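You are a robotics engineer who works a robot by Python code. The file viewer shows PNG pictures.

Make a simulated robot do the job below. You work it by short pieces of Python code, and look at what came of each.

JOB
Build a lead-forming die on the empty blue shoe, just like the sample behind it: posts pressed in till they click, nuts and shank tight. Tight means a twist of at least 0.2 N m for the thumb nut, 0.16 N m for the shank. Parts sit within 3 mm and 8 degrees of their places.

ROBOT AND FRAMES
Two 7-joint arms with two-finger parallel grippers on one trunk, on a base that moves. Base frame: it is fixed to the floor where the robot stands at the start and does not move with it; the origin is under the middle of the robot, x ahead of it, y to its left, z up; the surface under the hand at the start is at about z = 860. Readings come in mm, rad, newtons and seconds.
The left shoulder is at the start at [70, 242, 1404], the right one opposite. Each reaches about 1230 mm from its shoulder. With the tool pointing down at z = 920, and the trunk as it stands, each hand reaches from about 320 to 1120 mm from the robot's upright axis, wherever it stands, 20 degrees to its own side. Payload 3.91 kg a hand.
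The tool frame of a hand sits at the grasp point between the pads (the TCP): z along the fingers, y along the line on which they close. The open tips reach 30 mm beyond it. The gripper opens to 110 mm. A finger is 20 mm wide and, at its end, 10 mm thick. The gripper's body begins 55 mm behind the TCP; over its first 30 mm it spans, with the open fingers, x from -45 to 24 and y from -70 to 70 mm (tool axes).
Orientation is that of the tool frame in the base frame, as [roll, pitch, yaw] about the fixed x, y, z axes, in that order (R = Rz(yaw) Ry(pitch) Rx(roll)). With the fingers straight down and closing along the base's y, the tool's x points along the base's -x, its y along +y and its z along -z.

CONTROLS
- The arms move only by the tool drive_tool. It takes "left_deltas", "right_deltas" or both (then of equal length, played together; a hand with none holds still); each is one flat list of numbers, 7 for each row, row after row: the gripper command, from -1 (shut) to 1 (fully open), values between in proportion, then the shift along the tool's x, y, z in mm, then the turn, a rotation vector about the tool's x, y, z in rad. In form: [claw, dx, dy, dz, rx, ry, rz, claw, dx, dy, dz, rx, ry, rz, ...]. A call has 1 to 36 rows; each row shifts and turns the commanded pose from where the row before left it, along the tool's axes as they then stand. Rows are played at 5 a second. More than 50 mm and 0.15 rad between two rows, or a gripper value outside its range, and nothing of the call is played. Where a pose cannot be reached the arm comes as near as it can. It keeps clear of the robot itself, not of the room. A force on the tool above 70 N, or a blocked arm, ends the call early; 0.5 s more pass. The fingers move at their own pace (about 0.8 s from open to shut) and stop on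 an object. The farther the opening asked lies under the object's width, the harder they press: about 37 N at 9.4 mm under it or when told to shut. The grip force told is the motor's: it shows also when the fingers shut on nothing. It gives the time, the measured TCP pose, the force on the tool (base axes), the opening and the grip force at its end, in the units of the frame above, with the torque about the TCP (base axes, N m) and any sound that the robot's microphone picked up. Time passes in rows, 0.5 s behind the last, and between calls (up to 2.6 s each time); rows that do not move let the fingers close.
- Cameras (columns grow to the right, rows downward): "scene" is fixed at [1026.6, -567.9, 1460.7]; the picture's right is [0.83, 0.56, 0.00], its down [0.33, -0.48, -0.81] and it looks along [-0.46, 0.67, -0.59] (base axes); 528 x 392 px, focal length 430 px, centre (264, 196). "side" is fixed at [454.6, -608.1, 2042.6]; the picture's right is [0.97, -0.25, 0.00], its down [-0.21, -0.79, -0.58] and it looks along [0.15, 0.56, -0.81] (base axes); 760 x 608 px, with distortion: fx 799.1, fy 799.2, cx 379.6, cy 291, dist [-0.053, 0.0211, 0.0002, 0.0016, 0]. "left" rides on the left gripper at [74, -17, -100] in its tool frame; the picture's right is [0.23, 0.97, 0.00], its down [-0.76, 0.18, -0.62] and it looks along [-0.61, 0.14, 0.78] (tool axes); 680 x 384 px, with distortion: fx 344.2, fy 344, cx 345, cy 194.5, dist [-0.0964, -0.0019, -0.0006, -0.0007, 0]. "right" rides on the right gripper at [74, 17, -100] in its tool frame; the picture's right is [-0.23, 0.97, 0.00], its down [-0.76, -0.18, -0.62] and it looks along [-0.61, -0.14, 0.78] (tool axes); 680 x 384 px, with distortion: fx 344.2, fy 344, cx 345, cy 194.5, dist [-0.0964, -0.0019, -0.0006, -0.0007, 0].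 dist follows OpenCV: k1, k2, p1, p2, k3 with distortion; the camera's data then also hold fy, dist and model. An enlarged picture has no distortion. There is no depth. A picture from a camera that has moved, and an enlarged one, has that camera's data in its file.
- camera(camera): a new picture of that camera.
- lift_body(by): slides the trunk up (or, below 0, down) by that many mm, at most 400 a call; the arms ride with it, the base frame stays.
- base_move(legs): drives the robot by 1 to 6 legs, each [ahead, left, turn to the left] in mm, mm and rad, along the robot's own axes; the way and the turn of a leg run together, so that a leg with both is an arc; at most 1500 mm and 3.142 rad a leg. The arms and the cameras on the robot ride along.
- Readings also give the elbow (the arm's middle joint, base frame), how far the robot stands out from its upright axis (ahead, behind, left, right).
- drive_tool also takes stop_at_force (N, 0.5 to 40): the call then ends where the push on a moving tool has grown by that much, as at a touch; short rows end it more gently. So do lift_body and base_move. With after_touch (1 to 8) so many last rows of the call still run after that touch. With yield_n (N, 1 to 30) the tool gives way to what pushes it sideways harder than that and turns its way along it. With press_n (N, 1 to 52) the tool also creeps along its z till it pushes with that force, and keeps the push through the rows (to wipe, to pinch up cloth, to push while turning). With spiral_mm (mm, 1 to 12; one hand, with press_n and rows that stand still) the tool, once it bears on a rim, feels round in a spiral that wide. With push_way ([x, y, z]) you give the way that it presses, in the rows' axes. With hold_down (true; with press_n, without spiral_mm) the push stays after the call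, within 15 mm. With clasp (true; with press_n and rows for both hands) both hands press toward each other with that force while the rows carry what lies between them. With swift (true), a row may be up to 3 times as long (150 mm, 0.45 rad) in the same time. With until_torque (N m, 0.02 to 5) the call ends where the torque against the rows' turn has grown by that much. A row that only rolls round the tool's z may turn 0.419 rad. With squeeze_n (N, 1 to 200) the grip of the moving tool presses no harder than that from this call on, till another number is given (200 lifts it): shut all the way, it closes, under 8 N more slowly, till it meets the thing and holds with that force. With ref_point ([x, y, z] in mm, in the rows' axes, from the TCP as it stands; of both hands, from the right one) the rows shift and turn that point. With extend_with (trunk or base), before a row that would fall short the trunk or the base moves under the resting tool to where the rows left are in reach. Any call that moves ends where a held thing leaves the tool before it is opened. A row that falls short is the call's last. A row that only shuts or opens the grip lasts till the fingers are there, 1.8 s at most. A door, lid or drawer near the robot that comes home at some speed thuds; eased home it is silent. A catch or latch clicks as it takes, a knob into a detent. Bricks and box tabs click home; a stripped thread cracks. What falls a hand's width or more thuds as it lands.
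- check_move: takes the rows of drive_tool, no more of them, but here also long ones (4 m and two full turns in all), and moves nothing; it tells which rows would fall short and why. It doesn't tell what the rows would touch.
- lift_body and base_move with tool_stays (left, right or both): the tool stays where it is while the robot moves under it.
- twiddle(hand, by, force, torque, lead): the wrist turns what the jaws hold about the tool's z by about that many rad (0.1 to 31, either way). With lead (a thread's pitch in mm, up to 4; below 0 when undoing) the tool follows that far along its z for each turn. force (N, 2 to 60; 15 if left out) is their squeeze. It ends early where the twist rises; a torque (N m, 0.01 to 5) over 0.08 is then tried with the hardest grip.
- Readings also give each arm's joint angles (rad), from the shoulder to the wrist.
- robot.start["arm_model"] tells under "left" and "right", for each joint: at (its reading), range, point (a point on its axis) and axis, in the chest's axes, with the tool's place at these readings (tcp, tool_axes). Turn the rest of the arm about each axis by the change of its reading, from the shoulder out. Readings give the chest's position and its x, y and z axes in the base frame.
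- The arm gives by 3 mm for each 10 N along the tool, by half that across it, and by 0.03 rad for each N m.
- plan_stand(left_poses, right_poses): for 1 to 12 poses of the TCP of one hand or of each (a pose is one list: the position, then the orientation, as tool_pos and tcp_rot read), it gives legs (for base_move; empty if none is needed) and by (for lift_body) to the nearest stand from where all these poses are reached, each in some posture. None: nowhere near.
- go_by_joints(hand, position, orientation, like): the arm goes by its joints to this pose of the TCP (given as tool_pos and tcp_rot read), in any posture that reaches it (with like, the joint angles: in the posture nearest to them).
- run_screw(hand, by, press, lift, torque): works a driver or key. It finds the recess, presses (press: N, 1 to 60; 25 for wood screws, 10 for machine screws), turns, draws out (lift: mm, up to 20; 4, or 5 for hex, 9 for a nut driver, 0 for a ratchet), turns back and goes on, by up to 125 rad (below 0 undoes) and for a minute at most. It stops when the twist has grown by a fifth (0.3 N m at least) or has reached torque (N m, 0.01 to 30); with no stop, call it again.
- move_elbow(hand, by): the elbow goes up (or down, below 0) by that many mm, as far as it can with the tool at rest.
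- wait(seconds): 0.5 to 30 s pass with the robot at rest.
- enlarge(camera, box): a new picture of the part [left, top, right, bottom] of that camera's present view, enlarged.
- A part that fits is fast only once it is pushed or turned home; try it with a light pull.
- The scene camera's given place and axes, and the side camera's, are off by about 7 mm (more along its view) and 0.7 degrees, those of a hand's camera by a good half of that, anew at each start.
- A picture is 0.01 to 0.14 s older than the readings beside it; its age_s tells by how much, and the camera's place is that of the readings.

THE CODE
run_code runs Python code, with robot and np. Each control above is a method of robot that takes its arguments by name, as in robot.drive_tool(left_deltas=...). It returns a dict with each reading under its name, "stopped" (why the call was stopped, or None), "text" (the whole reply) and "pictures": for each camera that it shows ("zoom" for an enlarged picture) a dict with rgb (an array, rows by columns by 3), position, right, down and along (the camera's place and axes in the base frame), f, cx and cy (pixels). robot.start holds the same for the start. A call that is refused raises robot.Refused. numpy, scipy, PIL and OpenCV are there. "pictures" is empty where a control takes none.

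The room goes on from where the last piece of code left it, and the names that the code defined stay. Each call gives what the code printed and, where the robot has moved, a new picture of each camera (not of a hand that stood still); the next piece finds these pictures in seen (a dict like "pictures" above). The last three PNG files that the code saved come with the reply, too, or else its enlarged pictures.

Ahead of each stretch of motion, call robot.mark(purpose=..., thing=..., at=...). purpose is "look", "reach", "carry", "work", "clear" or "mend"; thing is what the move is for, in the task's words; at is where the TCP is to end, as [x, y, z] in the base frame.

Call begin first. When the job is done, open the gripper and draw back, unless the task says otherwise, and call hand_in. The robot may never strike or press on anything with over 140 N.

Request:
begin()

```text
The code runs in /workdir/runs/start0.
clock: 0.0
left_tool_pos: [487.8, 412.9, 1215.1]
left_tcp_rot: [-3.141, -0.002, -3.142]
left_ft_force: [-0.5, 0.6, -0.4]
left_moment: [-0.02, -0.01, 0.02]
left_width: 110.2
left_grip_force: 0.1
left_joint angles: [2.529, -0.229, 2.55, 2.414, 1.1, 0.565, 1.71]
left_elbow: [400.7, 140.8, 1822.4]
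right_tool_pos: [739.0, -37.6, 1169.3]
right_tcp_rot: [3.141, 0.0, -3.141]
right_ft_force: [0.7, -0.9, -0.6]
right_moment: [-0.02, 0.01, -0.01]
right_width: 110.1
right_grip_force: 0.2
right_joint angles: [1.182, 0.51, -1.154, 1.843, -1.859, 1.859, -1.923]
right_elbow: [530.8, -475.1, 1231.6]
trunk travel left (down, up): [-849.0, 91.0]
robot x, y, heading: [0.0, -2.8, 0.003]
stands out: [797.0, 270.0, 484.0, 566.0]
chest position: [13.0, -1.0, 1402.9]
chest axes: [[1.0, 0.0, -0.0093], [0.0, 1.0, 0.0006], [0.0093, -0.0006, 1.0]]
at 0 s; pictures: scene, right, left, side
```

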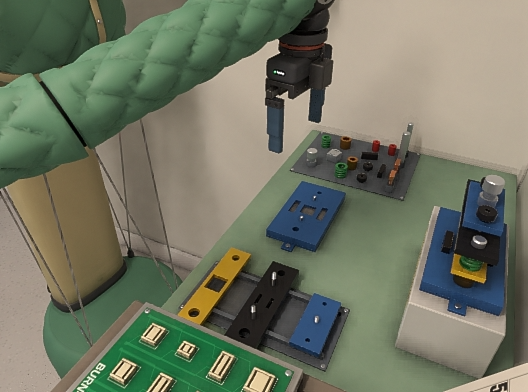

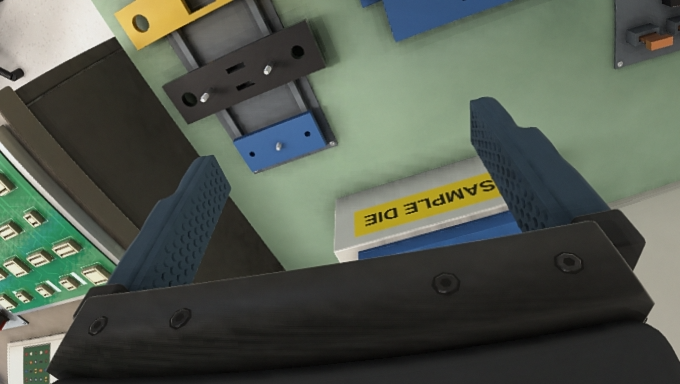

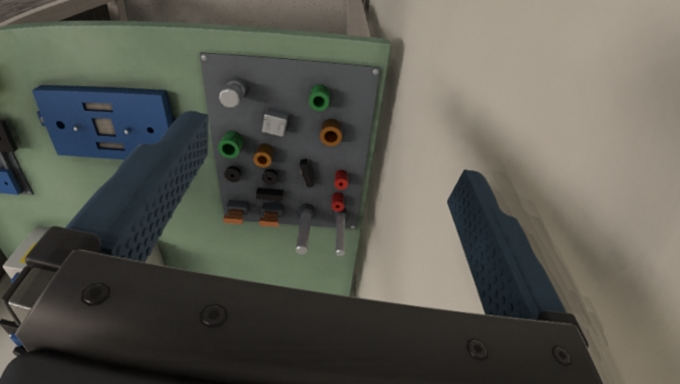

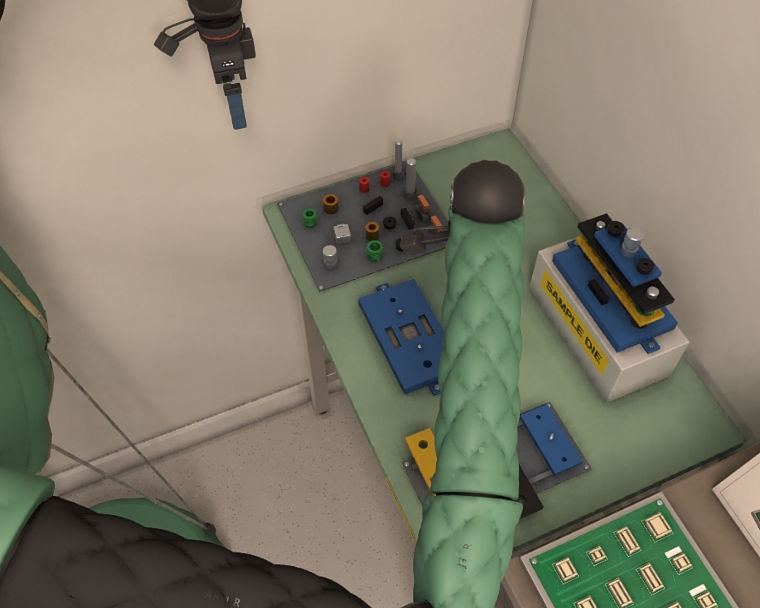

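```python
from PIL import Image
import cv2, json
print(robot.start.keys())
print({k:v for k,v in robot.start.items() if k not in('pictures',)})
def save(p,name): Image.fromarray(np.asarray(p['rgb']).astype(np.uint8)).save(name)
def zoom(cam,box,name=None):
    r=robot.enlarge(camera=cam,box=box)
    p=r['pictures']['zoom']
    if name: save(p,name)
    return p
z1=zoom('scene',[410,160,528,330],'z1.png')
z2=zoom('side',[540,200,700,370],'z2.png')
z3=zoom('left',[195,45,390,265],'z3.png')
print({k:(v if k!='rgb' else v.shape) for k,v in z1.items()})
```

```text
dict_keys(['stopped', 'text', 'clock', 'left_tool_pos', 'left_tcp_rot', 'left_ft_force', 'left_moment', 'left_width', 'left_grip_force', 'left_joint angles', 'left_elbow', 'right_tool_pos', 'right_tcp_rot', 'right_ft_force', 'right_moment', 'right_width', 'right_grip_force', 'right_joint angles', 'right_elbow', 'trunk travel left (down, up)', 'robot x, y, heading', 'stands out', 'chest position', 'chest axes', 'pictures', 'arm_model'])
{'stopped': None, 'text': 'clock: 0.0\nleft_tool_pos: [487.8, 412.9, 1215.1]\nleft_tcp_rot: [-3.141, -0.002, -3.142]\nleft_ft_force: [-0.5, 0.6, -0.4]\nleft_moment: [-0.02, -0.01, 0.02]\nleft_width: 110.2\nleft_grip_force: 0.1\nleft_joint angles: [2.529, -0.229, 2.55, 2.414, 1.1, 0.565, 1.71]\nleft_elbow: [400.7, 140.8, 1822.4]\nright_tool_pos: [739.0, -37.6, 1169.3]\nright_tcp_rot: [3.141, 0.0, -3.141]\nright_ft_force: [0.7, -0.9, -0.6]\nright_moment: [-0.02, 0.01, -0.01]\nright_width: 110.1\nright_grip_force: 0.2\nright_joint angles: [1.182, 0.51, -1.154, 1.843, -1.859, 1.859, -1.923]\nright_elbow: [530.8, -475.1, 1231.6]\ntrunk travel left (down, up): [-849.0, 91.0]\nrobot x, y, heading: [0.0, -2.8, 0.003]\nstands out: [797.0, 270.0, 484.0, 566.0]\nchest position: [13.0, -1.0, 1402.9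]\nchest axes: [[1.0, 0.0, -0.0093], [0.0, 1.0, 0.0006], [0.0093, -0.0006, 1.0]]', 'clock': 0.0, 'left_tool_pos': [487.8, 412.9, 1215.1], 'left_tcp_rot': [-3.141, -0.002, -3.142], 'left_ft_force': [-0.5, 0.6, -0.4], 'left_moment': [-0.02, -0.01, 0.02], 'left_width': 110.2, 'left_grip_force': 0.1, 'left_joint angles': [2.529, -0.229, 2.55, 2.414, 1.1, 0.565, 1.71], 'left_elbow': [400.7, 140.8, 1822.4], 'right_tool_pos': [739.0, -37.6, 1169.3], 'right_tcp_rot': [3.141, 0.0, -3.141], 'right_ft_force': [0.7, -0.9, -0.6], 'right_moment': [-0.02, 0.01, -0.01], 'right_width': 110.1, 'right_grip_force': 0.2, 'right_joint angles': [1.182, 0.51, -1.154, 1.843, -1.859, 1.859, -1.923], 'right_elbow': [530.8, -475.1, 1231.6], 'trunk travel left (down, up)': [-849.0, 91.0], 'robot x, y, heading': [0.0, -2.8, 0.003], 'stands out': [797.0, 270.0, 484.0, 566.0], 'chest position': [13.0, -1.0, 1402.9], 'chest axes': [[1.0, 0.0, -0.0093], [0.0, 1.0, 0.0006], [0.0093, -0.0006, 1.0]], 'arm_model': {'left': {'at': [2.52863, -0.22864, 2.5494, 2.41449, 1.10008, 0.56566, 1.70955], 'range': [[-1.15192, 2.96706], [-0.40143, 2.56563], [-2.56563, 2.56563], [0.03491, 2.51327], [-2.86234, 2.86234], [-2.00713, 2.00713], [-3.00197, 3.00197]], 'point': [[56.9, 156.7, 1.2], [56.9, 243.4, 1.1], [146.6, 206.7, 131.3], [383.9, 141.3, 421.3], [432.6, 235.4, 296.2], [462.8, 415.4, 9.9], [463.7, 415.4, -45.1]], 'axis': [[0.0, -1.0, 0.0006], [-0.8233, 0.0004, 0.5676], [-0.5528, 0.2261, -0.8021], [-0.3529, 0.8084, 0.4711], [-0.0888, -0.5302, 0.8432], [-0.9902, 0.1387, -0.0171], [-0.0171, 0.0008, 0.9999]], 'slides': [False, False, False, False, False, False, False], 'tcp': [466.0, 415.3, -180.0], 'tool_axes': [[-0.9999, 0.0004, -0.0171], [0.0004, 1.0, -0.0008], [0.0171, -0.0008, -0.9999]]}, 'right': {'at': [1.18194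, 0.50894, -1.15384, 1.84237, -1.85825, 1.8593, -1.923], 'range': [[-1.15192, 2.96706], [-0.40143, 2.56563], [-2.56563, 2.56563], [0.03491, 2.51327], [-2.86234, 2.86234], [-2.00713, 2.00713], [-3.00197, 3.00197]], 'point': [[56.9, -155.0, 1.4], [56.9, -241.6, 1.4], [188.5, -320.7, -51.0], [516.5, -475.6, -165.5], [603.1, -341.3, -128.7], [713.6, -35.8, -30.4], [714.6, -35.8, -85.4]], 'axis': [[0.0, -1.0, 0.0006], [-0.3705, -0.0006, -0.9288], [0.8111, -0.4874, -0.3232], [0.1554, -0.3531, 0.9226], [0.3255, 0.9001, 0.2897], [-0.9385, 0.3449, -0.0171], [0.0179, -0.0008, -0.9998]], 'slides': [False, False, False, False, False, False, False], 'tcp': [717.0, -35.9, -220.4], 'tool_axes': [[-0.9998, -0.0001, -0.0179], [-0.0001, 1.0, -0.0008], [0.0179, -0.0008, -0.9998]]}}}
{'position': array([1026.6, -567.9, 1460.7]), 'right': array([0.8266, 0.5627, 0.    ]), 'down': array([ 0.3301, -0.4849, -0.8099]), 'along': array([-0.4557,  0.6695, -0.5866]), 'f': 992.2, 'cx': -80.8, 'cy': 83.0, 'age_s': 0.043, 'rgb': (392, 528, 3)}
at 0 s; pictures: z1.png, z2.png, z3.png
```

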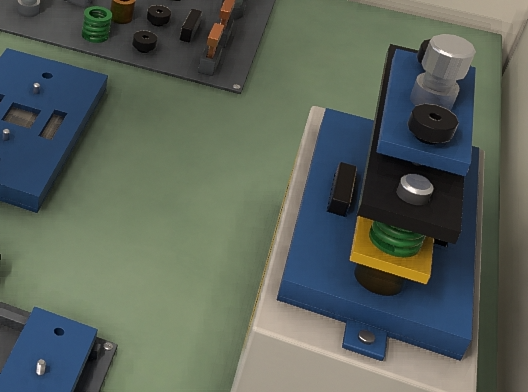

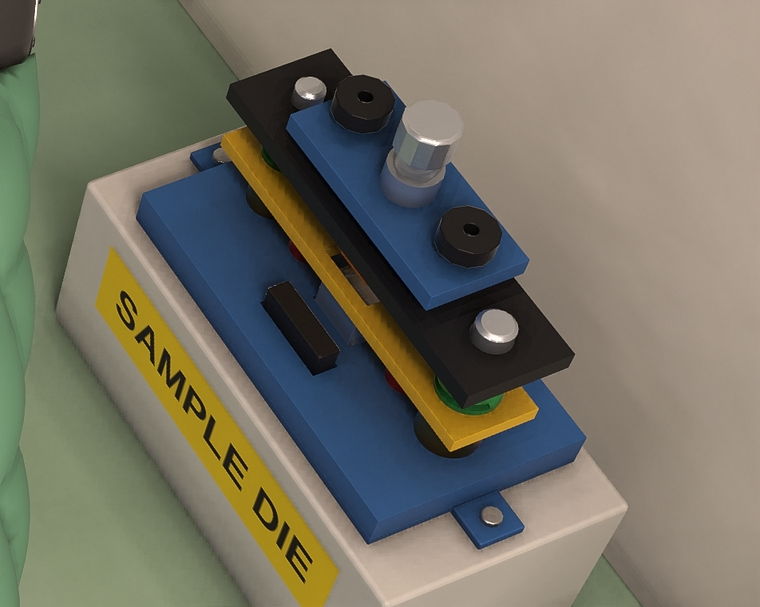

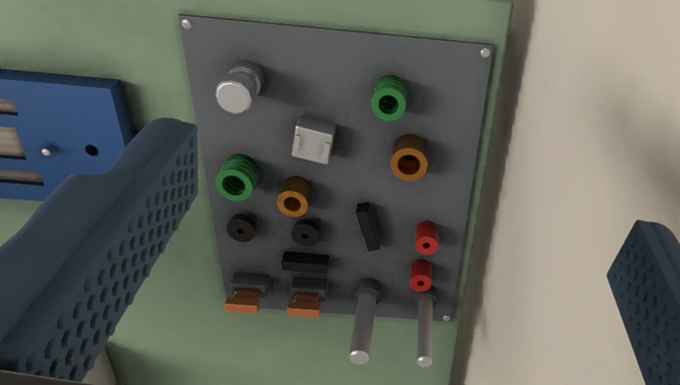

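```python
Z={}
Z['sc_tray']=zoom('scene',[295,118,425,208],'z1.png')
Z['si_tray']=zoom('side',[280,130,455,290],'z2.png')
Z['sc_samp']=zoom('scene',[425,205,513,305],'z3.png')
```

```text
at 0 s; pictures: z1.png, z2.png, z3.png
```

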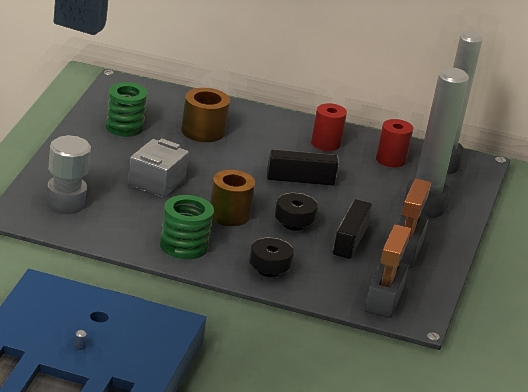

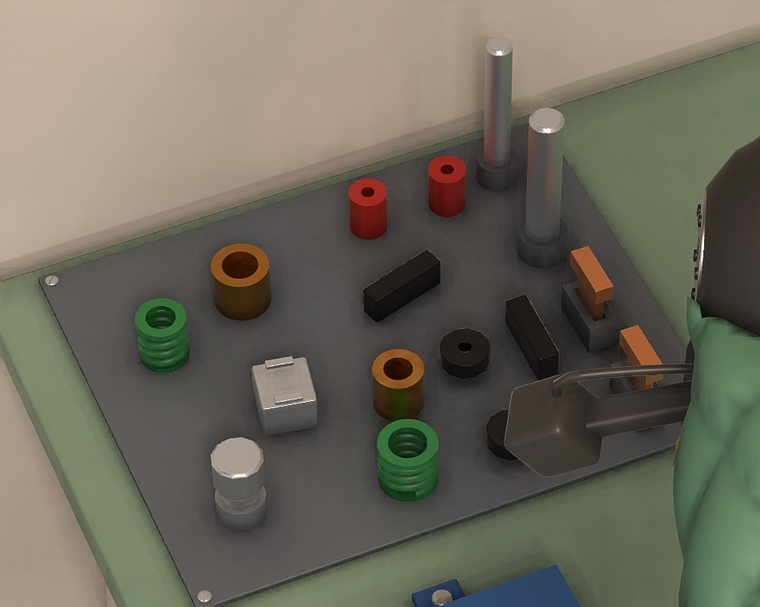

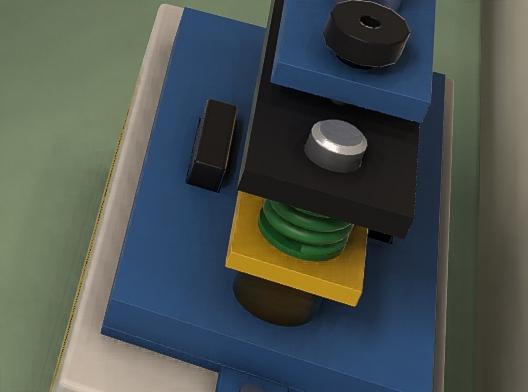

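```python
Z['sc_rack']=zoom('scene',[175,238,355,372],'z1.png')
Z['si_shoe']=zoom('side',[345,275,470,400],'z2.png')
Z['r_rack']=zoom('right',[110,0,350,180],'z3.png')
```

```text
at 0 s; pictures: z1.png, z2.png, z3.png
```

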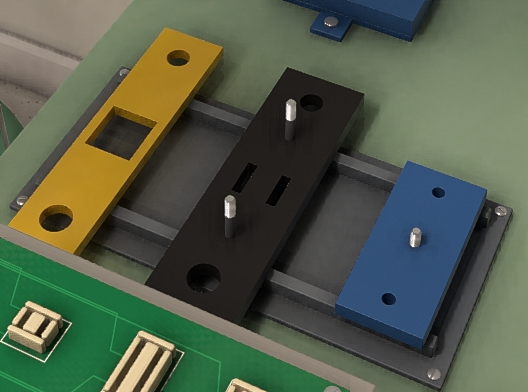

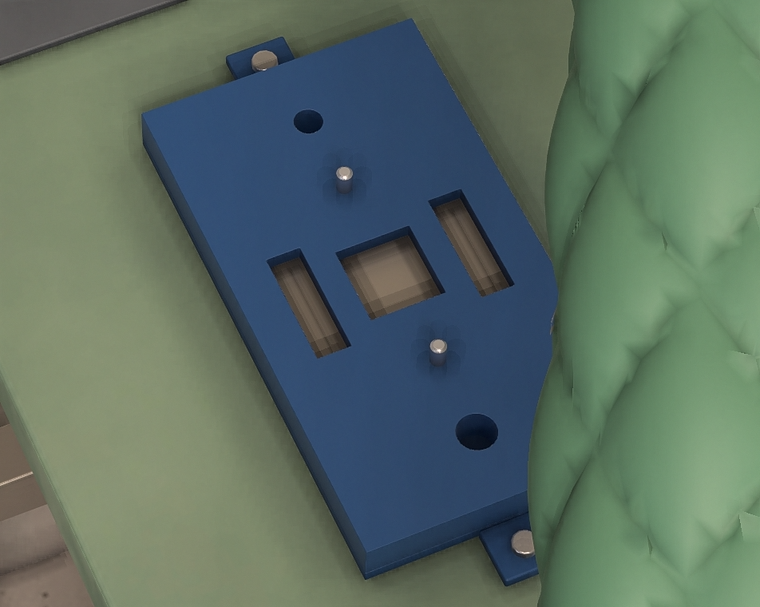

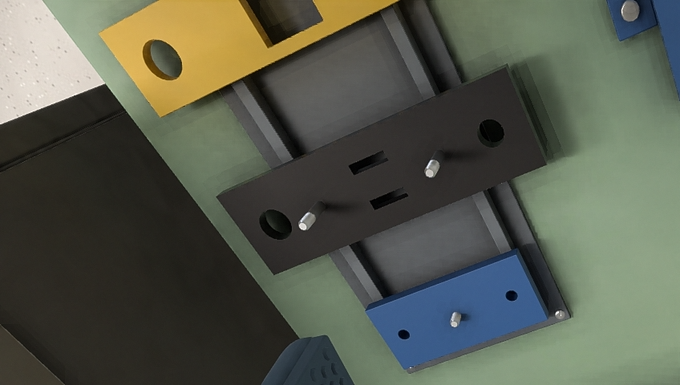

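```python
Z['a']=zoom('side',[565,205,692,306],'z1.png')
Z['b']=zoom('side',[565,250,692,351],'z2.png')
Z['c']=zoom('scene',[432,168,520,233],'z3.png')
```

```text
at 0 s; pictures: z1.png, z2.png, z3.png
```

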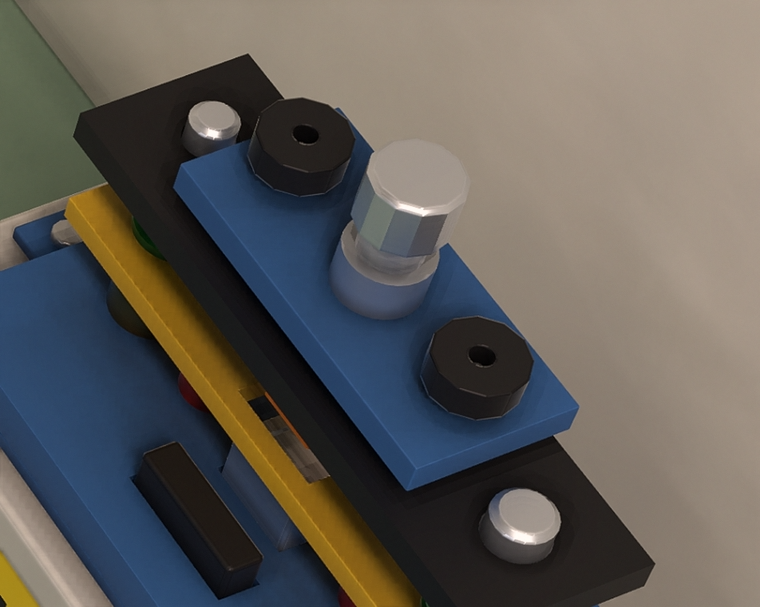

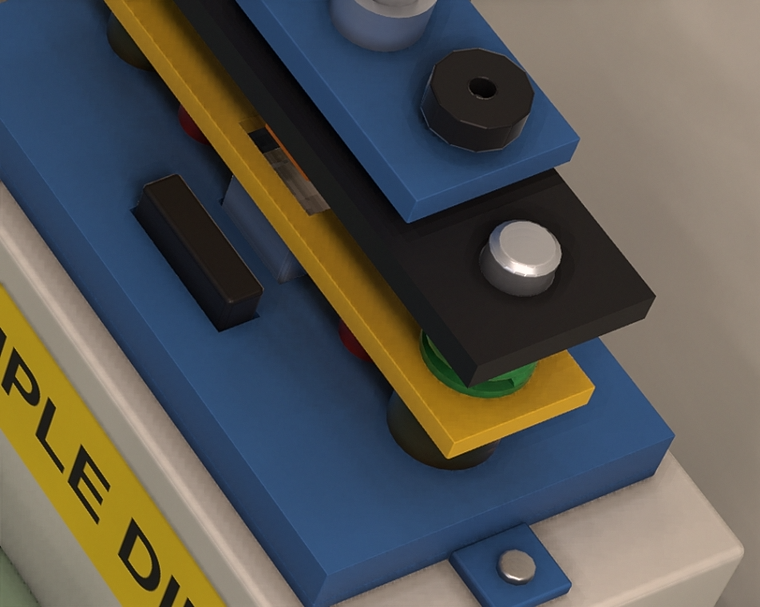

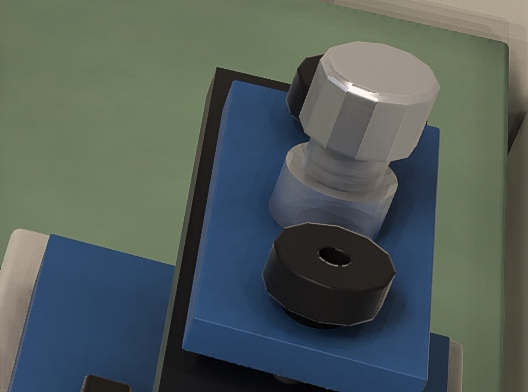

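```python
Z['l1']=zoom('left',[205,70,335,144],'z1.png')
Z['l2']=zoom('left',[210,125,370,215],'z2.png')
Z['l3']=zoom('left',[210,175,370,265],'z3.png')
```

```text
at 0 s; pictures: z1.png, z2.png, z3.png
```

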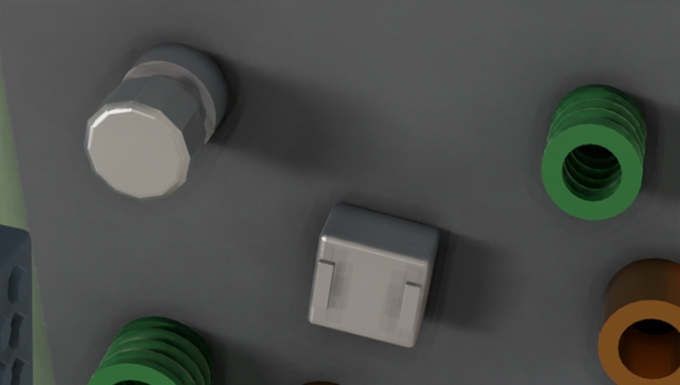

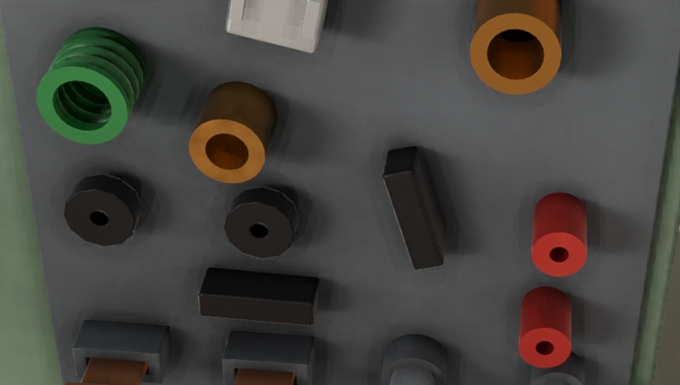

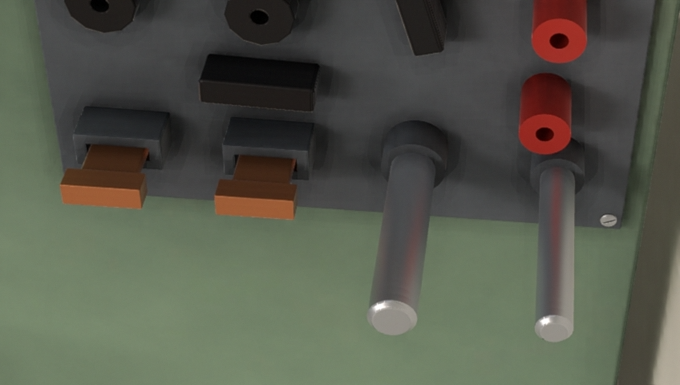

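```python
from scipy.spatial.transform import Rotation as Rot
from scipy.optimize import least_squares
np.set_printoptions(precision=2,suppress=True,linewidth=160)
for k,c in dict(sc_tray='scene',si_tray='side',sc_samp='scene',sc_rack='scene',si_shoe='side',r_rack='right',a='side',b='side',c='scene',l1='left',l2='left',l3='left').items(): Z[k]['cam']=c
Z['z1']=z1;Z['z2']=z2;Z['z3']=z3; z1['cam']='scene';z2['cam']='side';z3['cam']='left'
def zoom(cam,box,name=None,key=None):
    r=robot.enlarge(camera=cam,box=[int(round(b)) for b in box]); p=r['pictures']['zoom']; p['cam']=cam
    if name: save(p,name)
    if key: Z[key]=p
    return p
CAL={c:np.zeros(6) for c in ['scene','side','left','right']}
def campose(p,cal=None):
    cal=(CAL if cal is None else cal)[p['cam']]
    R=np.array([p['right'],p['down'],p['along']],float).T
    u,s,vt=np.linalg.svd(R);R=u@vt
    return np.array(p['position'],float)+R@cal[:3], R@Rot.from_rotvec(cal[3:]).as_matrix()
def proj(p,X,cal=None):
    C,R=campose(p,cal); q=(np.atleast_2d(X)-C)@R
    x=q[:,0]/q[:,2];y=q[:,1]/q[:,2]
    if 'dist' in p and p['dist'] is not None:
        k1,k2,p1,p2,k3=p['dist'];r2=x*x+y*y;g=1+k1*r2+k2*r2*r2+k3*r2**3
        x,y=x*g+2*p1*x*y+p2*(r2+2*x*x),y*g+p1*(r2+2*y*y)+2*p2*x*y
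    o=np.stack([p['cx']+p['f']*x,p['cy']+p.get('fy',p['f'])*y],1)
    return o[0] if np.ndim(X)==1 else o
def ray(p,uv,cal=None):
    C,R=campose(p,cal)
    if 'dist' in p and p['dist'] is not None:
        K=np.array([[p['f'],0,p['cx']],[0,p.get('fy',p['f']),p['cy']],[0,0,1]])
        x,y=cv2.undistortPoints(np.array([[uv]],float),K,np.array(p['dist'],float))[0,0]
    else: x,y=(uv[0]-p['cx'])/p['f'],(uv[1]-p['cy'])/p['f']
    d=R@np.array([x,y,1.]);return C,d/np.linalg.norm(d)
def onz(p,uv,z):
    C,d=ray(p,uv);return C+d*(z-C[2])/d[2]
def tri(obs):
    A=np.zeros((3,3));b=np.zeros(3)
    for k,uv in obs:
        C,d=ray(Z[k],uv);M=np.eye(3)-np.outer(d,d);A+=M;b+=M@C
    return np.linalg.solve(A,b)
for c,p in robot.start['pictures'].items():
    p=dict(p);p['cam']=c;Z['s_'+c]=p
    print(c,{k:v for k,v in p.items() if k!='rgb'})
Z['l_shoe']=zoom('left',[25,75,185,165],'z1.png')
Z['sc_shoe']=zoom('scene',[255,175,365,257],'z2.png')
Z['si_rack']=zoom('side',[395,385,600,530],'z3.png')
```

```text
scene {'position': array([1026.6, -567.9, 1460.7]), 'right': array([0.83, 0.56, 0.  ]), 'down': array([ 0.33, -0.48, -0.81]), 'along': array([-0.46,  0.67, -0.59]), 'f': 430.3, 'cx': 264.0, 'cy': 196.0, 'age_s': 0.043, 'cam': 'scene'}
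right {'position': array([ 666. ,  -20.5, 1268.7]), 'right': array([ 0.23,  0.97, -0.  ]), 'down': array([ 0.76, -0.18,  0.62]), 'along': array([ 0.61, -0.14, -0.78]), 'f': 344.2, 'cx': 345.0, 'cy': 194.5, 'fy': 344.0, 'dist': array([-0.1, -0. , -0. , -0. ,  0. ]), 'model': 'radial', 'age_s': 0.033, 'cam': 'right'}
left {'position': array([ 414.5,  396.5, 1314.8]), 'right': array([-0.23,  0.97,  0.  ]), 'down': array([0.76, 0.18, 0.62]), 'along': array([ 0.61,  0.14, -0.78]), 'f': 344.2, 'cx': 345.0, 'cy': 194.5, 'fy': 344.0, 'dist': array([-0.1, -0. , -0. , -0. ,  0. ]), 'model': 'radial', 'age_s': 0.041, 'cam': 'left'}
side {'position': array([ 454.6, -608.1, 2042.6]), 'right': array([ 0.97, -0.25,  0.  ]), 'down': array([-0.21, -0.79, -0.58]), 'along': array([ 0.15,  0.56, -0.81]), 'f': 799.1, 'cx': 379.6, 'cy': 291.0, 'fy': 799.2, 'dist': array([-0.05,  0.02,  0.  ,  0.  ,  0.  ]), 'model': 'radial', 'age_s': 0.036, 'cam': 'side'}
at 0 s; pictures: z1.png, z2.png, z3.png
```

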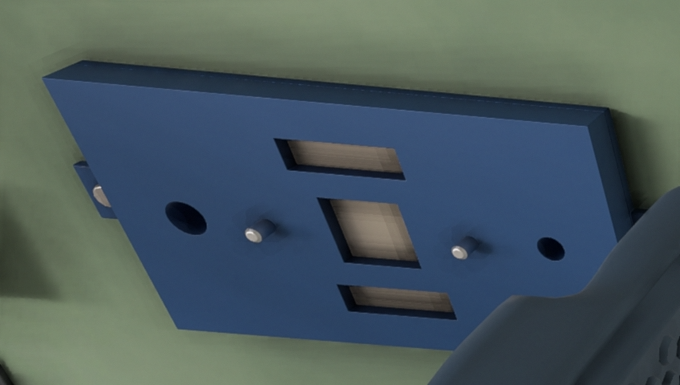

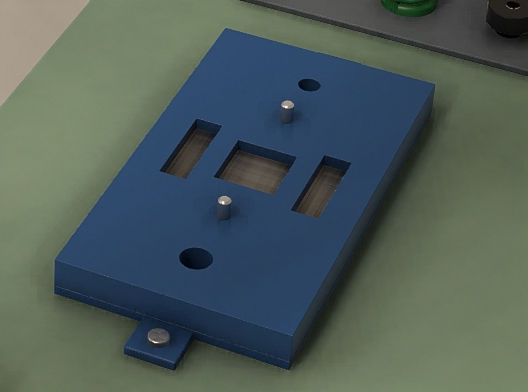

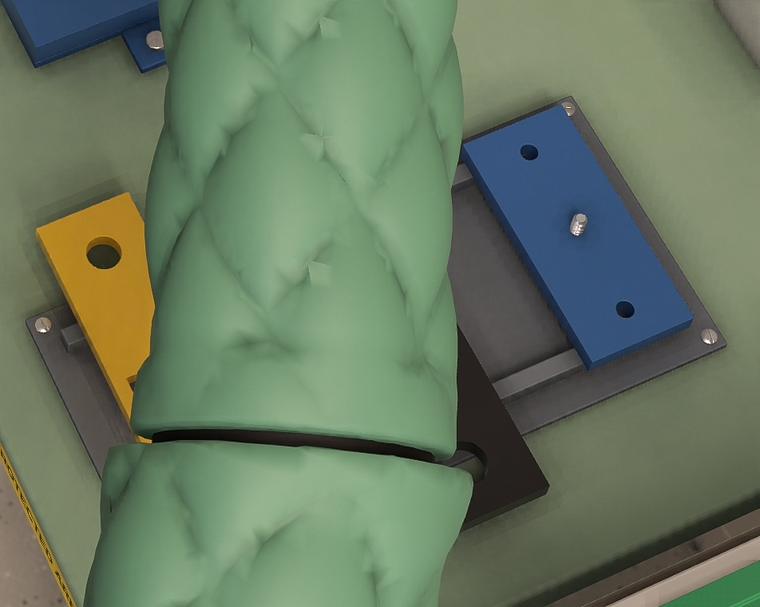

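```python
OBS={}
def add(key,**kw):
    for n,uv in kw.items():
        OBS.setdefault(n,{})[key]=uv
add('sc_tray',scA=(108,72),scB=(501,160),scC=(433,337),postK=(453,76),postN=(470,38),red1=(330,110),red2=(397,126),bushK=(207,97),bushN=(234,180),sprN=(127,91),sprK=(188,208),shank=(70,145),nut1=(297,203),nut2=(272,249),holeN=(99,317),pinN=(80,333))
add('si_tray',scA=(52,281),scD=(205,596),postN=(499,46),postK=(547,120),red1=(368,191),red2=(447,168),bushK=(241,264),bushN=(398,367),sprN=(161,317),sprK=(408,441),shank=(237,456),nut1=(465,346))
add('z3',scD=(186,24),scA=(486,52),scB=(446,318))
add('l1',shank=(137,152),sprN=(592,172))
add('l2',sprK=(82,105),bushN=(227,151),bushK=(515,53),nut2=(99,217),nut1=(258,230),red1=(559,254),red2=(544,347))
add('l3',postK=(393,319),postN=(554,329),scB=(608,221))
add('l_shoe',holeK=(186,218),holeN=(551,248),pinK=(252,236),pinN=(458,253),sh1=(44,77),sh2=(587,126),sh4=(177,327),pk1=(317,197),pk2=(399,204),pk3=(421,268),pk4=(346,261))
add('sc_shoe',holeK=(196,258),holeN=(309,85),pinK=(224,200),pinN=(288,104),sh1=(55,261),sh2=(226,28),sh3=(435,84),sh4=(293,336),tabK=(159,335),pk1=(214,179),pk2=(239,141),pk3=(297,156),pk4=(274,195))
add('si_shoe',holeK=(477,432),holeN=(308,121),pinK=(438,346),pinN=(345,173),sh1=(364,553),sh2=(142,114),sh3=(413,19),tabN=(264,60),tabK=(524,542),pk1=(372,319),pk2=(336,253),pk3=(410,226),pk4=(445,292))
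add('sc_rack',yN=(178,58),yK=(56,217),bN=(311,102),bK=(204,277),stN=(291,101),stK=(230,198),tN=(438,192),tK=(389,299),tS=(416,231),rk1=(501,211),rk2=(434,374),rk3=(124,72),rk4=(22,202),tabK=(331,21))
add('r_rack',yK=(162,60),bN=(491,133),bK=(275,224),stN=(431,172),stK=(304,226),tN=(511,296),tK=(404,334),tS=(455,323),rk1=(560,315),tabK=(630,10))
add('si_rack',yN=(104,252),tN=(529,152),tK=(625,309),tS=(580,218),rk1=(568,108),rk2=(710,337),rk3=(43,325))
PT={}
def bundle(extra=None,verbose=True,sig_t=dict(scene=6,side=6,left=3.5,right=3.5),sig_r=dict(scene=.009,side=.009,left=.005,right=.005)):
    names=[n for n in OBS if len(OBS[n])>=2]
    cams=list(CAL)
    x0=np.concatenate([CAL[c] for c in cams]+[PT[n] if n in PT else tri(list(OBS[n].items())) for n in names])
    def unpack(x):
        return {c:x[6*i:6*i+6] for i,c in enumerate(cams)},{n:x[24+3*i:27+3*i] for i,n in enumerate(names)}
    byk={}
    for n in names:
        for k,uv in OBS[n].items(): byk.setdefault(k,[]).append((n,uv))
    def res(x):
        cal,P=unpack(x);r=[]
        for k,l in byk.items():
            r.append(((proj(Z[k],np.array([P[n] for n,_ in l]),cal)-np.array([uv for _,uv in l]))/Z[k].get('sig',1.2)).ravel())
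        for c in cams: r+= [cal[c][:3]/sig_t[c],cal[c][3:]/sig_r[c]]
        if extra: r.append(np.array(extra(P,cal),float).ravel())
        return np.concatenate(r)
    s=least_squares(res,x0,loss='soft_l1',x_scale='jac')
    cal,P=unpack(s.x);CAL.update({c:v.copy() for c,v in cal.items()});PT.update({n:v.copy() for n,v in P.items()})
    if verbose:
        for c in cams: print(c,CAL[c][:3],np.degrees(CAL[c][3:]))
        for n in names: print(n,PT[n],{k:round(float(np.linalg.norm(proj(Z[k],PT[n])-uv)),1) for k,uv in OBS[n].items()})
    return s
def ex0(P,cal):
    r=[]
    for g in [['scA','scB','scD'],['sh1','sh2','sh3','sh4','holeK','holeN','pk1','pk2','pk3','pk4'],['rk1','rk2','rk3'],['red1','red2']]:
        m=np.mean([P[n][2] for n in g]); r+=[(P[n][2]-m)/0.2 for n in g]
    return r
s=bundle(ex0)
```

```text
scene [ 2.92 -0.2  -4.47] [-0.27  0.57 -0.14]
side [ 7.35 -3.75  0.86] [0.18 0.07 0.74]
left [-1.04 -2.89  0.87] [ 0.32 -0.25 -0.39]
right [ 0.42 -1.3  -2.62] [ 0.1  -0.07  0.13]
scA [546.1  464.38 870.02] {'sc_tray': 0.4, 'si_tray': 0.8, 'z3': 0.4}
scB [820.44 502.95 870.04] {'sc_tray': 0.3, 'z3': 0.4, 'l3': 0.0}
postK [798.01 417.62 963.7 ] {'sc_tray': 0.9, 'si_tray': 0.5, 'l3': 1.0}
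postN [789.56 474.19 963.71] {'sc_tray': 1.1, 'si_tray': 0.4, 'l3': 0.9}
red1 [714.5  457.72 895.44] {'sc_tray': 0.7, 'si_tray': 0.4, 'l2': 0.1}
red2 [758.63 462.16 895.44] {'sc_tray': 0.4, 'si_tray': 0.6, 'l2': 0.4}
bushK [638.92 425.74 895.65] {'sc_tray': 0.6, 'si_tray': 0.9, 'l2': 0.8}
bushN [698.7  337.74 895.49] {'sc_tray': 0.4, 'si_tray': 0.6, 'l2': 0.4}
sprN [592.16 400.56 897.32] {'sc_tray': 0.7, 'si_tray': 0.2, 'l1': 0.3}
sprK [690.63 289.37 897.2 ] {'sc_tray': 0.7, 'si_tray': 1.0, 'l2': 0.2}
shank [606.63 291.26 912.33] {'sc_tray': 0.4, 'si_tray': 0.1, 'l1': 0.1}
nut1 [736.95 350.27 885.62] {'sc_tray': 0.5, 'si_tray': 0.4, 'l2': 0.3}
nut2 [745.07 293.44 885.11] {'sc_tray': 0.3, 'l2': 0.2}
holeN [692.13 172.98 884.72] {'sc_tray': 0.1, 'l_shoe': 0.6, 'sc_shoe': 0.3, 'si_shoe': 0.4}
pinN [696.79 141.18 894.57] {'sc_tray': 0.9, 'l_shoe': 0.2, 'sc_shoe': 0.6, 'si_shoe': 0.3}
scD [577.62 245.15 870.04] {'si_tray': 0.1, 'z3': 0.2}
holeK [712.46  31.2  884.74] {'l_shoe': 0.5, 'sc_shoe': 1.0, 'si_shoe': 0.2}
pinK [707.82  62.57 894.48] {'l_shoe': 0.7, 'sc_shoe': 0.2, 'si_shoe': 0.4}
sh1 [662.21  -3.28 884.54] {'l_shoe': 1.0, 'sc_shoe': 1.5, 'si_shoe': 1.8}
sh2 [634.63 192.56 884.69] {'l_shoe': 0.3, 'sc_shoe': 0.8, 'si_shoe': 0.4}
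sh4 [769.9   11.34 884.69] {'l_shoe': 0.9, 'sc_shoe': 1.3}
pk1 [690.52  84.75 884.66] {'l_shoe': 0.3, 'sc_shoe': 1.2, 'si_shoe': 0.9}
pk2 [686.14 115.53 884.59] {'l_shoe': 0.9, 'sc_shoe': 0.3, 'si_shoe': 0.7}
pk3 [714.59 119.17 884.72] {'l_shoe': 0.3, 'sc_shoe': 1.7, 'si_shoe': 0.6}
pk4 [718.72  89.21 884.61] {'l_shoe': 0.7, 'sc_shoe': 0.5, 'si_shoe': 0.4}
sh3 [742.42 207.48 884.7 ] {'sc_shoe': 1.3, 'si_shoe': 0.5}
tabK [717.76  -8.07 872.92] {'sc_shoe': 1.0, 'si_shoe': 0.3, 'sc_rack': 0.2, 'r_rack': 0.7}
yN [ 662.15 -107.45  887.52] {'sc_rack': 0.7, 'si_rack': 0.4}
yK [ 681.91 -248.64  887.65] {'sc_rack': 0.3, 'r_rack': 0.2}
bN [754.91 -93.94 889.58] {'sc_rack': 0.2, 'r_rack': 0.1}
bK [ 775.11 -235.5   889.75] {'sc_rack': 0.5, 'r_rack': 0.5}
stN [ 759.14 -124.76  919.56] {'sc_rack': 0.1, 'r_rack': 0.1}
stK [ 770.74 -203.76  919.65] {'sc_rack': 0.3, 'r_rack': 0.3}
tN [ 852.94 -112.73  889.98] {'sc_rack': 0.4, 'r_rack': 0.2, 'si_rack': 0.2}
tK [ 864.43 -191.04  889.35] {'sc_rack': 0.2, 'r_rack': 0.2, 'si_rack': 0.3}
tS [ 858.68 -151.4   899.65] {'sc_rack': 0.6, 'r_rack': 0.3, 'si_rack': 0.3}
rk1 [884.13 -89.1  870.99] {'sc_rack': 0.7, 'r_rack': 0.3, 'si_rack': 0.3}
rk2 [ 900.51 -205.63  871.  ] {'sc_rack': 0.1, 'si_rack': 0.1}
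rk3 [ 630.21 -125.27  871.  ] {'sc_rack': 0.2, 'si_rack': 0.1}
at 0 s; pictures: none, as the robot has not moved
```

```python
Z['si_wall']=zoom('side',[30,170,400,500],'z1.png')
Z['si_hand']=zoom('side',[130,0,310,140],'z2.png')
Z['l_wall']=zoom('left',[300,0,560,320],'z3.png')
```

```text
at 0 s; pictures: z1.png, z2.png, z3.png
```

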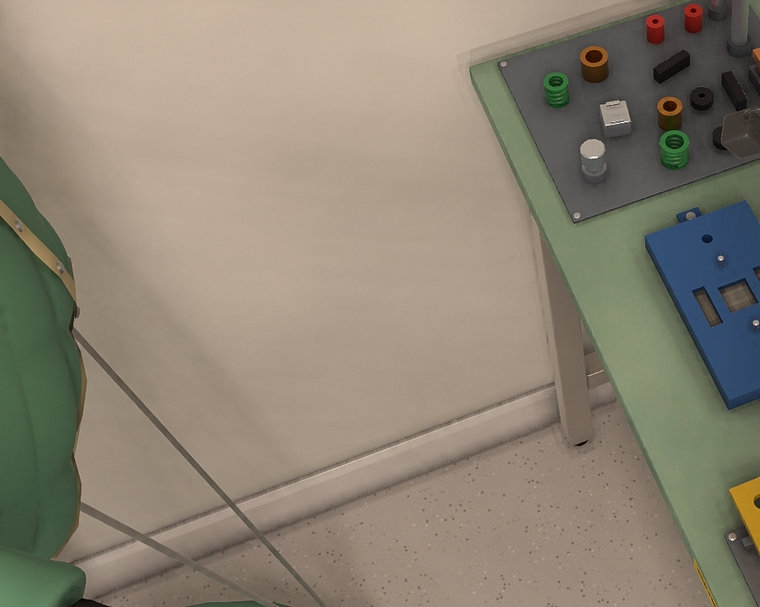

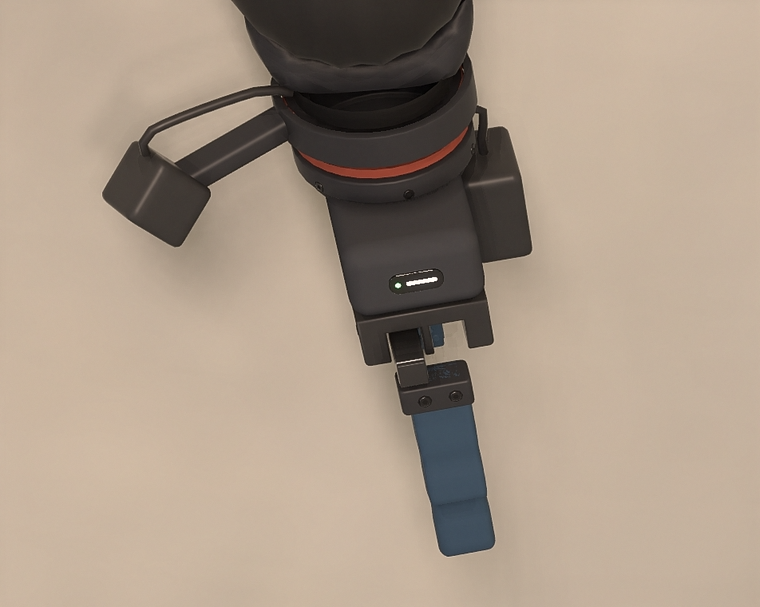

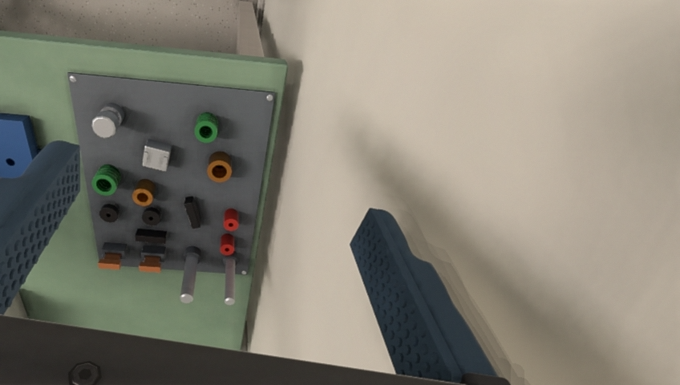

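```python
ang=np.arctan2(*(PT['holeK']-PT['holeN'])[[0,1]]*[1,-1]); print(np.degrees(ang))
TH=np.radians(8.1)
EU=np.array([np.cos(TH),np.sin(TH),0]);EV=np.array([-np.sin(TH),np.cos(TH),0]);EZ=np.array([0,0,1.])
O=(PT['holeK']+PT['holeN'])/2
def loc(X): X=np.array(X);return np.array([(X-O)@EU,(X-O)@EV,X[2]])
for n in PT: print(n,loc(PT[n]))
p=Z['si_wall']
print('floor line',[loc(onz(p,uv,0)) for uv in [(150,592),(350,508),(545,430)]])
print('baseboard top',[[loc(onz(p,uv,z)) for uv in [(100,550),(350,455),(550,383)]] for z in (80,100)])
print('table corner',loc(onz(p,(470,67),866)),loc(onz(Z['l_wall'],(287,63),866)),loc(onz(Z['l_wall'],(244,320),866)))
print('far corner',loc(onz(Z['s_side'],(510,129),866)),loc(onz(Z['s_side'],(745,440),866)))
print('left tcp',loc(robot.start['left_tool_pos']))
Z['si_c']=zoom('side',[460,40,600,200],'z1.png')
Z['sc_c']=zoom('scene',[400,100,528,200],'z2.png')
Z['l_c']=zoom('left',[330,0,430,60],'z3.png')
```

```text
8.161094847668133
scA [-103.59  380.68  870.02]
scB [173.44 380.21 870.04]
postK [139.21 298.89 963.7 ]
postN [138.82 356.09 963.71]
red1 [ 62.19 350.36 895.44]
red2 [106.51 348.54 895.44]
bushK [-17.15 329.35 895.65]
bushN [ 29.64 233.81 895.49]
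sprN [-66.98 311.01 897.32]
sprK [ 14.84 187.05 897.2 ]
shank [-68.06 200.76 912.33]
nut1 [ 69.27 240.82 885.62]
nut2 [ 69.31 183.41 885.11]
holeN [ -0.08  71.61 884.72]
pinN [  0.05  39.48 894.57]
scD [-103.27  159.2   870.04]
holeK [  0.08 -71.61 884.74]
pinK [ -0.1  -39.91 894.48]
sh1 [-54.54 -98.67 884.54]
sh2 [-54.25  99.1  884.69]
sh4 [ 54.14 -99.37 884.69]
pk1 [-14.1  -15.51 884.66]
pk2 [-14.1   15.58 884.59]
pk3 [ 14.57  15.18 884.72]
pk4 [ 14.44 -15.07 884.61]
sh3 [ 54.57  98.68 884.7 ]
tabK [  -0.22 -111.25  872.92]
yN [ -69.27 -201.79  887.52]
yK [ -69.6  -344.37  887.65]
bN [  24.46 -201.49  889.58]
bK [  24.52 -344.49  889.75]
stN [  24.31 -232.59  919.56]
stK [  24.66 -312.44  919.65]
tN [ 118.87 -233.91  889.98]
tK [ 119.21 -313.05  889.35]
tS [ 119.1  -273.    899.65]
rk1 [ 153.08 -214.91  870.99]
rk2 [ 152.87 -332.58  871.  ]
rk3 [-103.4  -214.93  871.  ]
floor line [array([-750.72,  384.64,    0.  ]), array([-444.17,  396.22,    0.  ]), array([-125.95,  401.88,    0.  ])]
baseboard top [[array([-788.06,  435.37,   80.  ]), array([-416.52,  437.74,   80.  ]), array([-99.06, 433.14,  80.  ])], [array([-783.47,  424.13,  100.  ]), array([-415.71,  426.48,  100.  ]), array([-101.48,  421.93,  100.  ])]]
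table corner [-137.86  394.5   866.  ] [-140.59  394.3   866.  ] [292.55 393.   866.  ]
far corner [414.34 389.48 866.  ] [ 412.88 -395.56  866.  ]
left tcp [-168.56  337.93 1215.1 ]
at 0 s; pictures: z1.png, z2.png, z3.png
```

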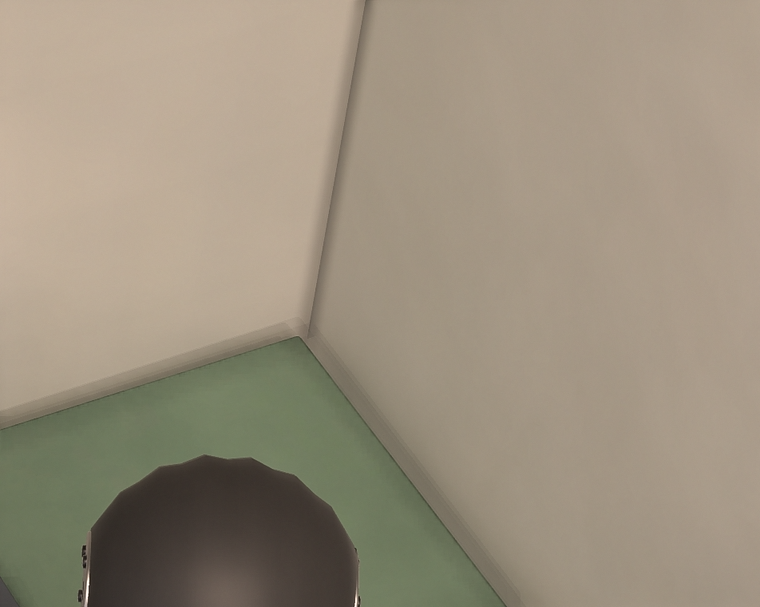

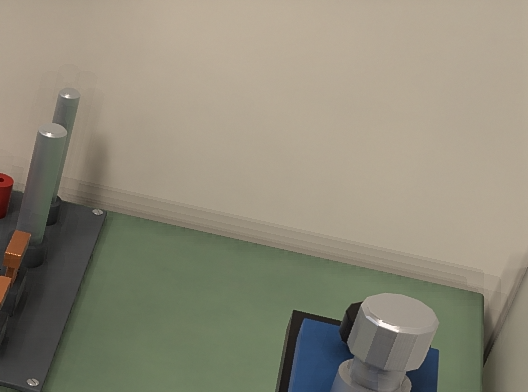

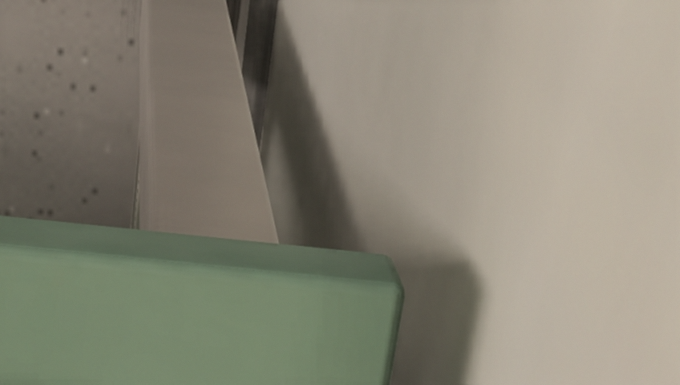

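```python
def plane_of(p,a,b):
    C,d1=ray(p,a);_,d2=ray(p,b);n=np.cross(d1,d2);return C,n/np.linalg.norm(n)
C1,n1=plane_of(Z['si_c'],(366,0),(310,330));C2,n2=plane_of(Z['sc_c'],(528,255),(484,365))
for z in (866,1000):
    A=np.array([n1,n2,[0,0,1]]);print(loc(np.linalg.solve(A,[n1@C1,n2@C2,z])))
AM=robot.start['arm_model']
ST=dict(robot.start)
def fk(hand,q,chest=None):
    m=AM[hand];R=np.eye(3);t=np.zeros(3);pts=[]
    for i in range(7):
        a=np.array(m['axis'][i]);a=a/np.linalg.norm(a);p=np.array(m['point'][i])
        pts.append(R@p+t)
        Ri=Rot.from_rotvec(a*(q[i]-m['at'][i])).as_matrix()
        t=R@(p-Ri@p)+t;R=R@Ri
    T=R@np.array(m['tcp'])+t;Rt=R@np.array(m['tool_axes']).T
    cp=np.array(ST['chest position'] if chest is None else chest);cR=np.array(ST['chest axes']).T
    return cp+cR@T,cR@Rt,[cp+cR@p for p in pts]
for h in ('left','right'):
    T,R,pts=fk(h,ST[h+'_joint angles']);print(h,T,ST[h+'_tool_pos'],pts[3],ST[h+'_elbow']);print(R)
def Rdown(psi):
    # psi: degrees, turn (ccw from above) from the table-aligned standard pose (tool x = -EU, closing along EV)
    a=TH+np.radians(psi);x=-np.array([np.cos(a),np.sin(a),0]);z=np.array([0,0,-1.]);return np.array([x,np.cross(z,x),z]).T
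def W(u,v,z): return np.array([O[0],O[1],0])+u*EU+v*EV+z*EZ
def ik(hand,P,R,q0,w=0.02):
    rg=np.array(AM[hand]['range']);q0=np.array(q0)
    def f(q):
        T,Rt,_=fk(hand,q);return np.concatenate([(T-P)/10,Rot.from_matrix(R.T@Rt).as_rotvec()*30,w*(q-q0)])
    s=least_squares(f,np.clip(q0,rg[:,0]+.021,rg[:,1]-.021),bounds=(rg[:,0]+.02,rg[:,1]-.02));return s.x,np.linalg.norm(f(s.x)[:6])
from scipy.spatial.transform import Slerp
def track(hand,poses,q):
    for P,R in poses:
        T0,R0,_=fk(hand,q);sl=Slerp([0,1],Rot.from_matrix([R0,R]))
        for s_ in np.linspace(0,1,9)[1:]: q,e=ik(hand,T0+(P-T0)*s_,sl(s_).as_matrix(),q)
        print(loc(P),q,round(e,2),'elbow',loc(fk(hand,q)[2][3]))
    return q
for psi in (0,45,90):
    print(psi);track('left',[(W(139,299,980),Rdown(psi)),(W(139,356,980),Rdown(psi)),(W(0,-72,950),Rdown(psi)),(W(-67,311,910),Rdown(psi)),(W(0,-273,910),Rdown(psi))],np.array(ST['left_joint angles']))
```

```text
[434.75 413.16 866.  ]
[ 430.41  407.25 1000.  ]
left [ 477.8   414.33 1218.98] [487.8, 412.9, 1215.1] [ 400.65  139.84 1820.8 ] [400.7, 140.8, 1822.4]
[[-1.    0.    0.01]
 [ 0.    1.    0.  ]
 [-0.01  0.   -1.  ]]
right [ 728.04  -37.37 1175.78] [739.0, -37.6, 1169.3] [ 527.74 -477.02 1232.43] [530.8, -475.1, 1231.6]
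[[-1.    0.    0.01]
 [ 0.    1.   -0.  ]
 [-0.01 -0.   -1.  ]]
0
[139. 299. 980.] [ 1.85 -0.25  2.49  1.58  1.18  0.76  2.25] 0.0 elbow [-109.8    46.06 1523.15]
[139. 356. 980.] [ 1.84 -0.17  2.47  1.56  1.17  0.76  2.19] 0.0 elbow [ -96.13   86.49 1520.25]
[ -0. -72. 950.] [ 1.66 -0.38  2.55  1.22  1.13  1.16  2.67] 23.43 elbow [-126.6   -24.04 1419.57]
[-67. 311. 910.] [ 1.79 -0.34  2.51  2.    1.77  0.7   1.63] 0.0 elbow [-122.61   -2.44 1486.34]
[  -0. -273.  910.] [ 1.27 -0.38  2.55  0.31  0.93  1.33  2.98] 26.76 elbow [-158.22  -19.54 1225.23]
45
[139. 299. 980.] [ 1.77 -0.34  2.34  1.58  1.34  0.88  2.98] 0.0 elbow [-118.91    3.65 1481.2 ]
[139. 356. 980.] [ 1.76 -0.26  2.32  1.56  1.33  0.89  2.92] 0.0 elbow [-101.99   43.52 1478.03]
[ -0. -72. 950.] [ 1.72 -0.38  2.55  1.47  1.43  1.1   2.98] 24.35 elbow [-128.47  -23.77 1450.39]
[-67. 311. 910.] [ 1.77 -0.37  2.48  2.    1.78  0.74  2.43] 0.0 elbow [-127.32  -15.89 1474.3 ]
[  -0. -273.  910.] [ 1.43 -0.38  2.55  0.92  1.53  1.12  2.98] 35.09 elbow [-136.1   -22.69 1303.88]
90
[139. 299. 980.] [ 1.89 -0.24  2.55  1.81  1.88  0.6   2.98] 11.08 elbow [-113.17   49.36 1540.81]
[139. 356. 980.] [ 1.9  -0.14  2.55  1.78  1.8   0.58  2.98] 10.32 elbow [ -99.63  100.36 1548.17]
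[ -0. -72. 950.] [ 1.75 -0.38  2.55  1.79  1.93  1.08  2.98] 29.58 elbow [-130.07  -23.55 1465.5 ]
[-67. 311. 910.] [ 1.8  -0.31  2.55  2.04  1.93  0.68  2.98] 2.73 elbow [-116.54   13.67 1493.62]
[  -0. -273.  910.] [ 1.47 -0.38  2.55  1.26  2.05  1.07  2.98] 43.08 elbow [-133.26  -23.09 1319.54]
at 0 s; pictures: none, as the robot has not moved
```

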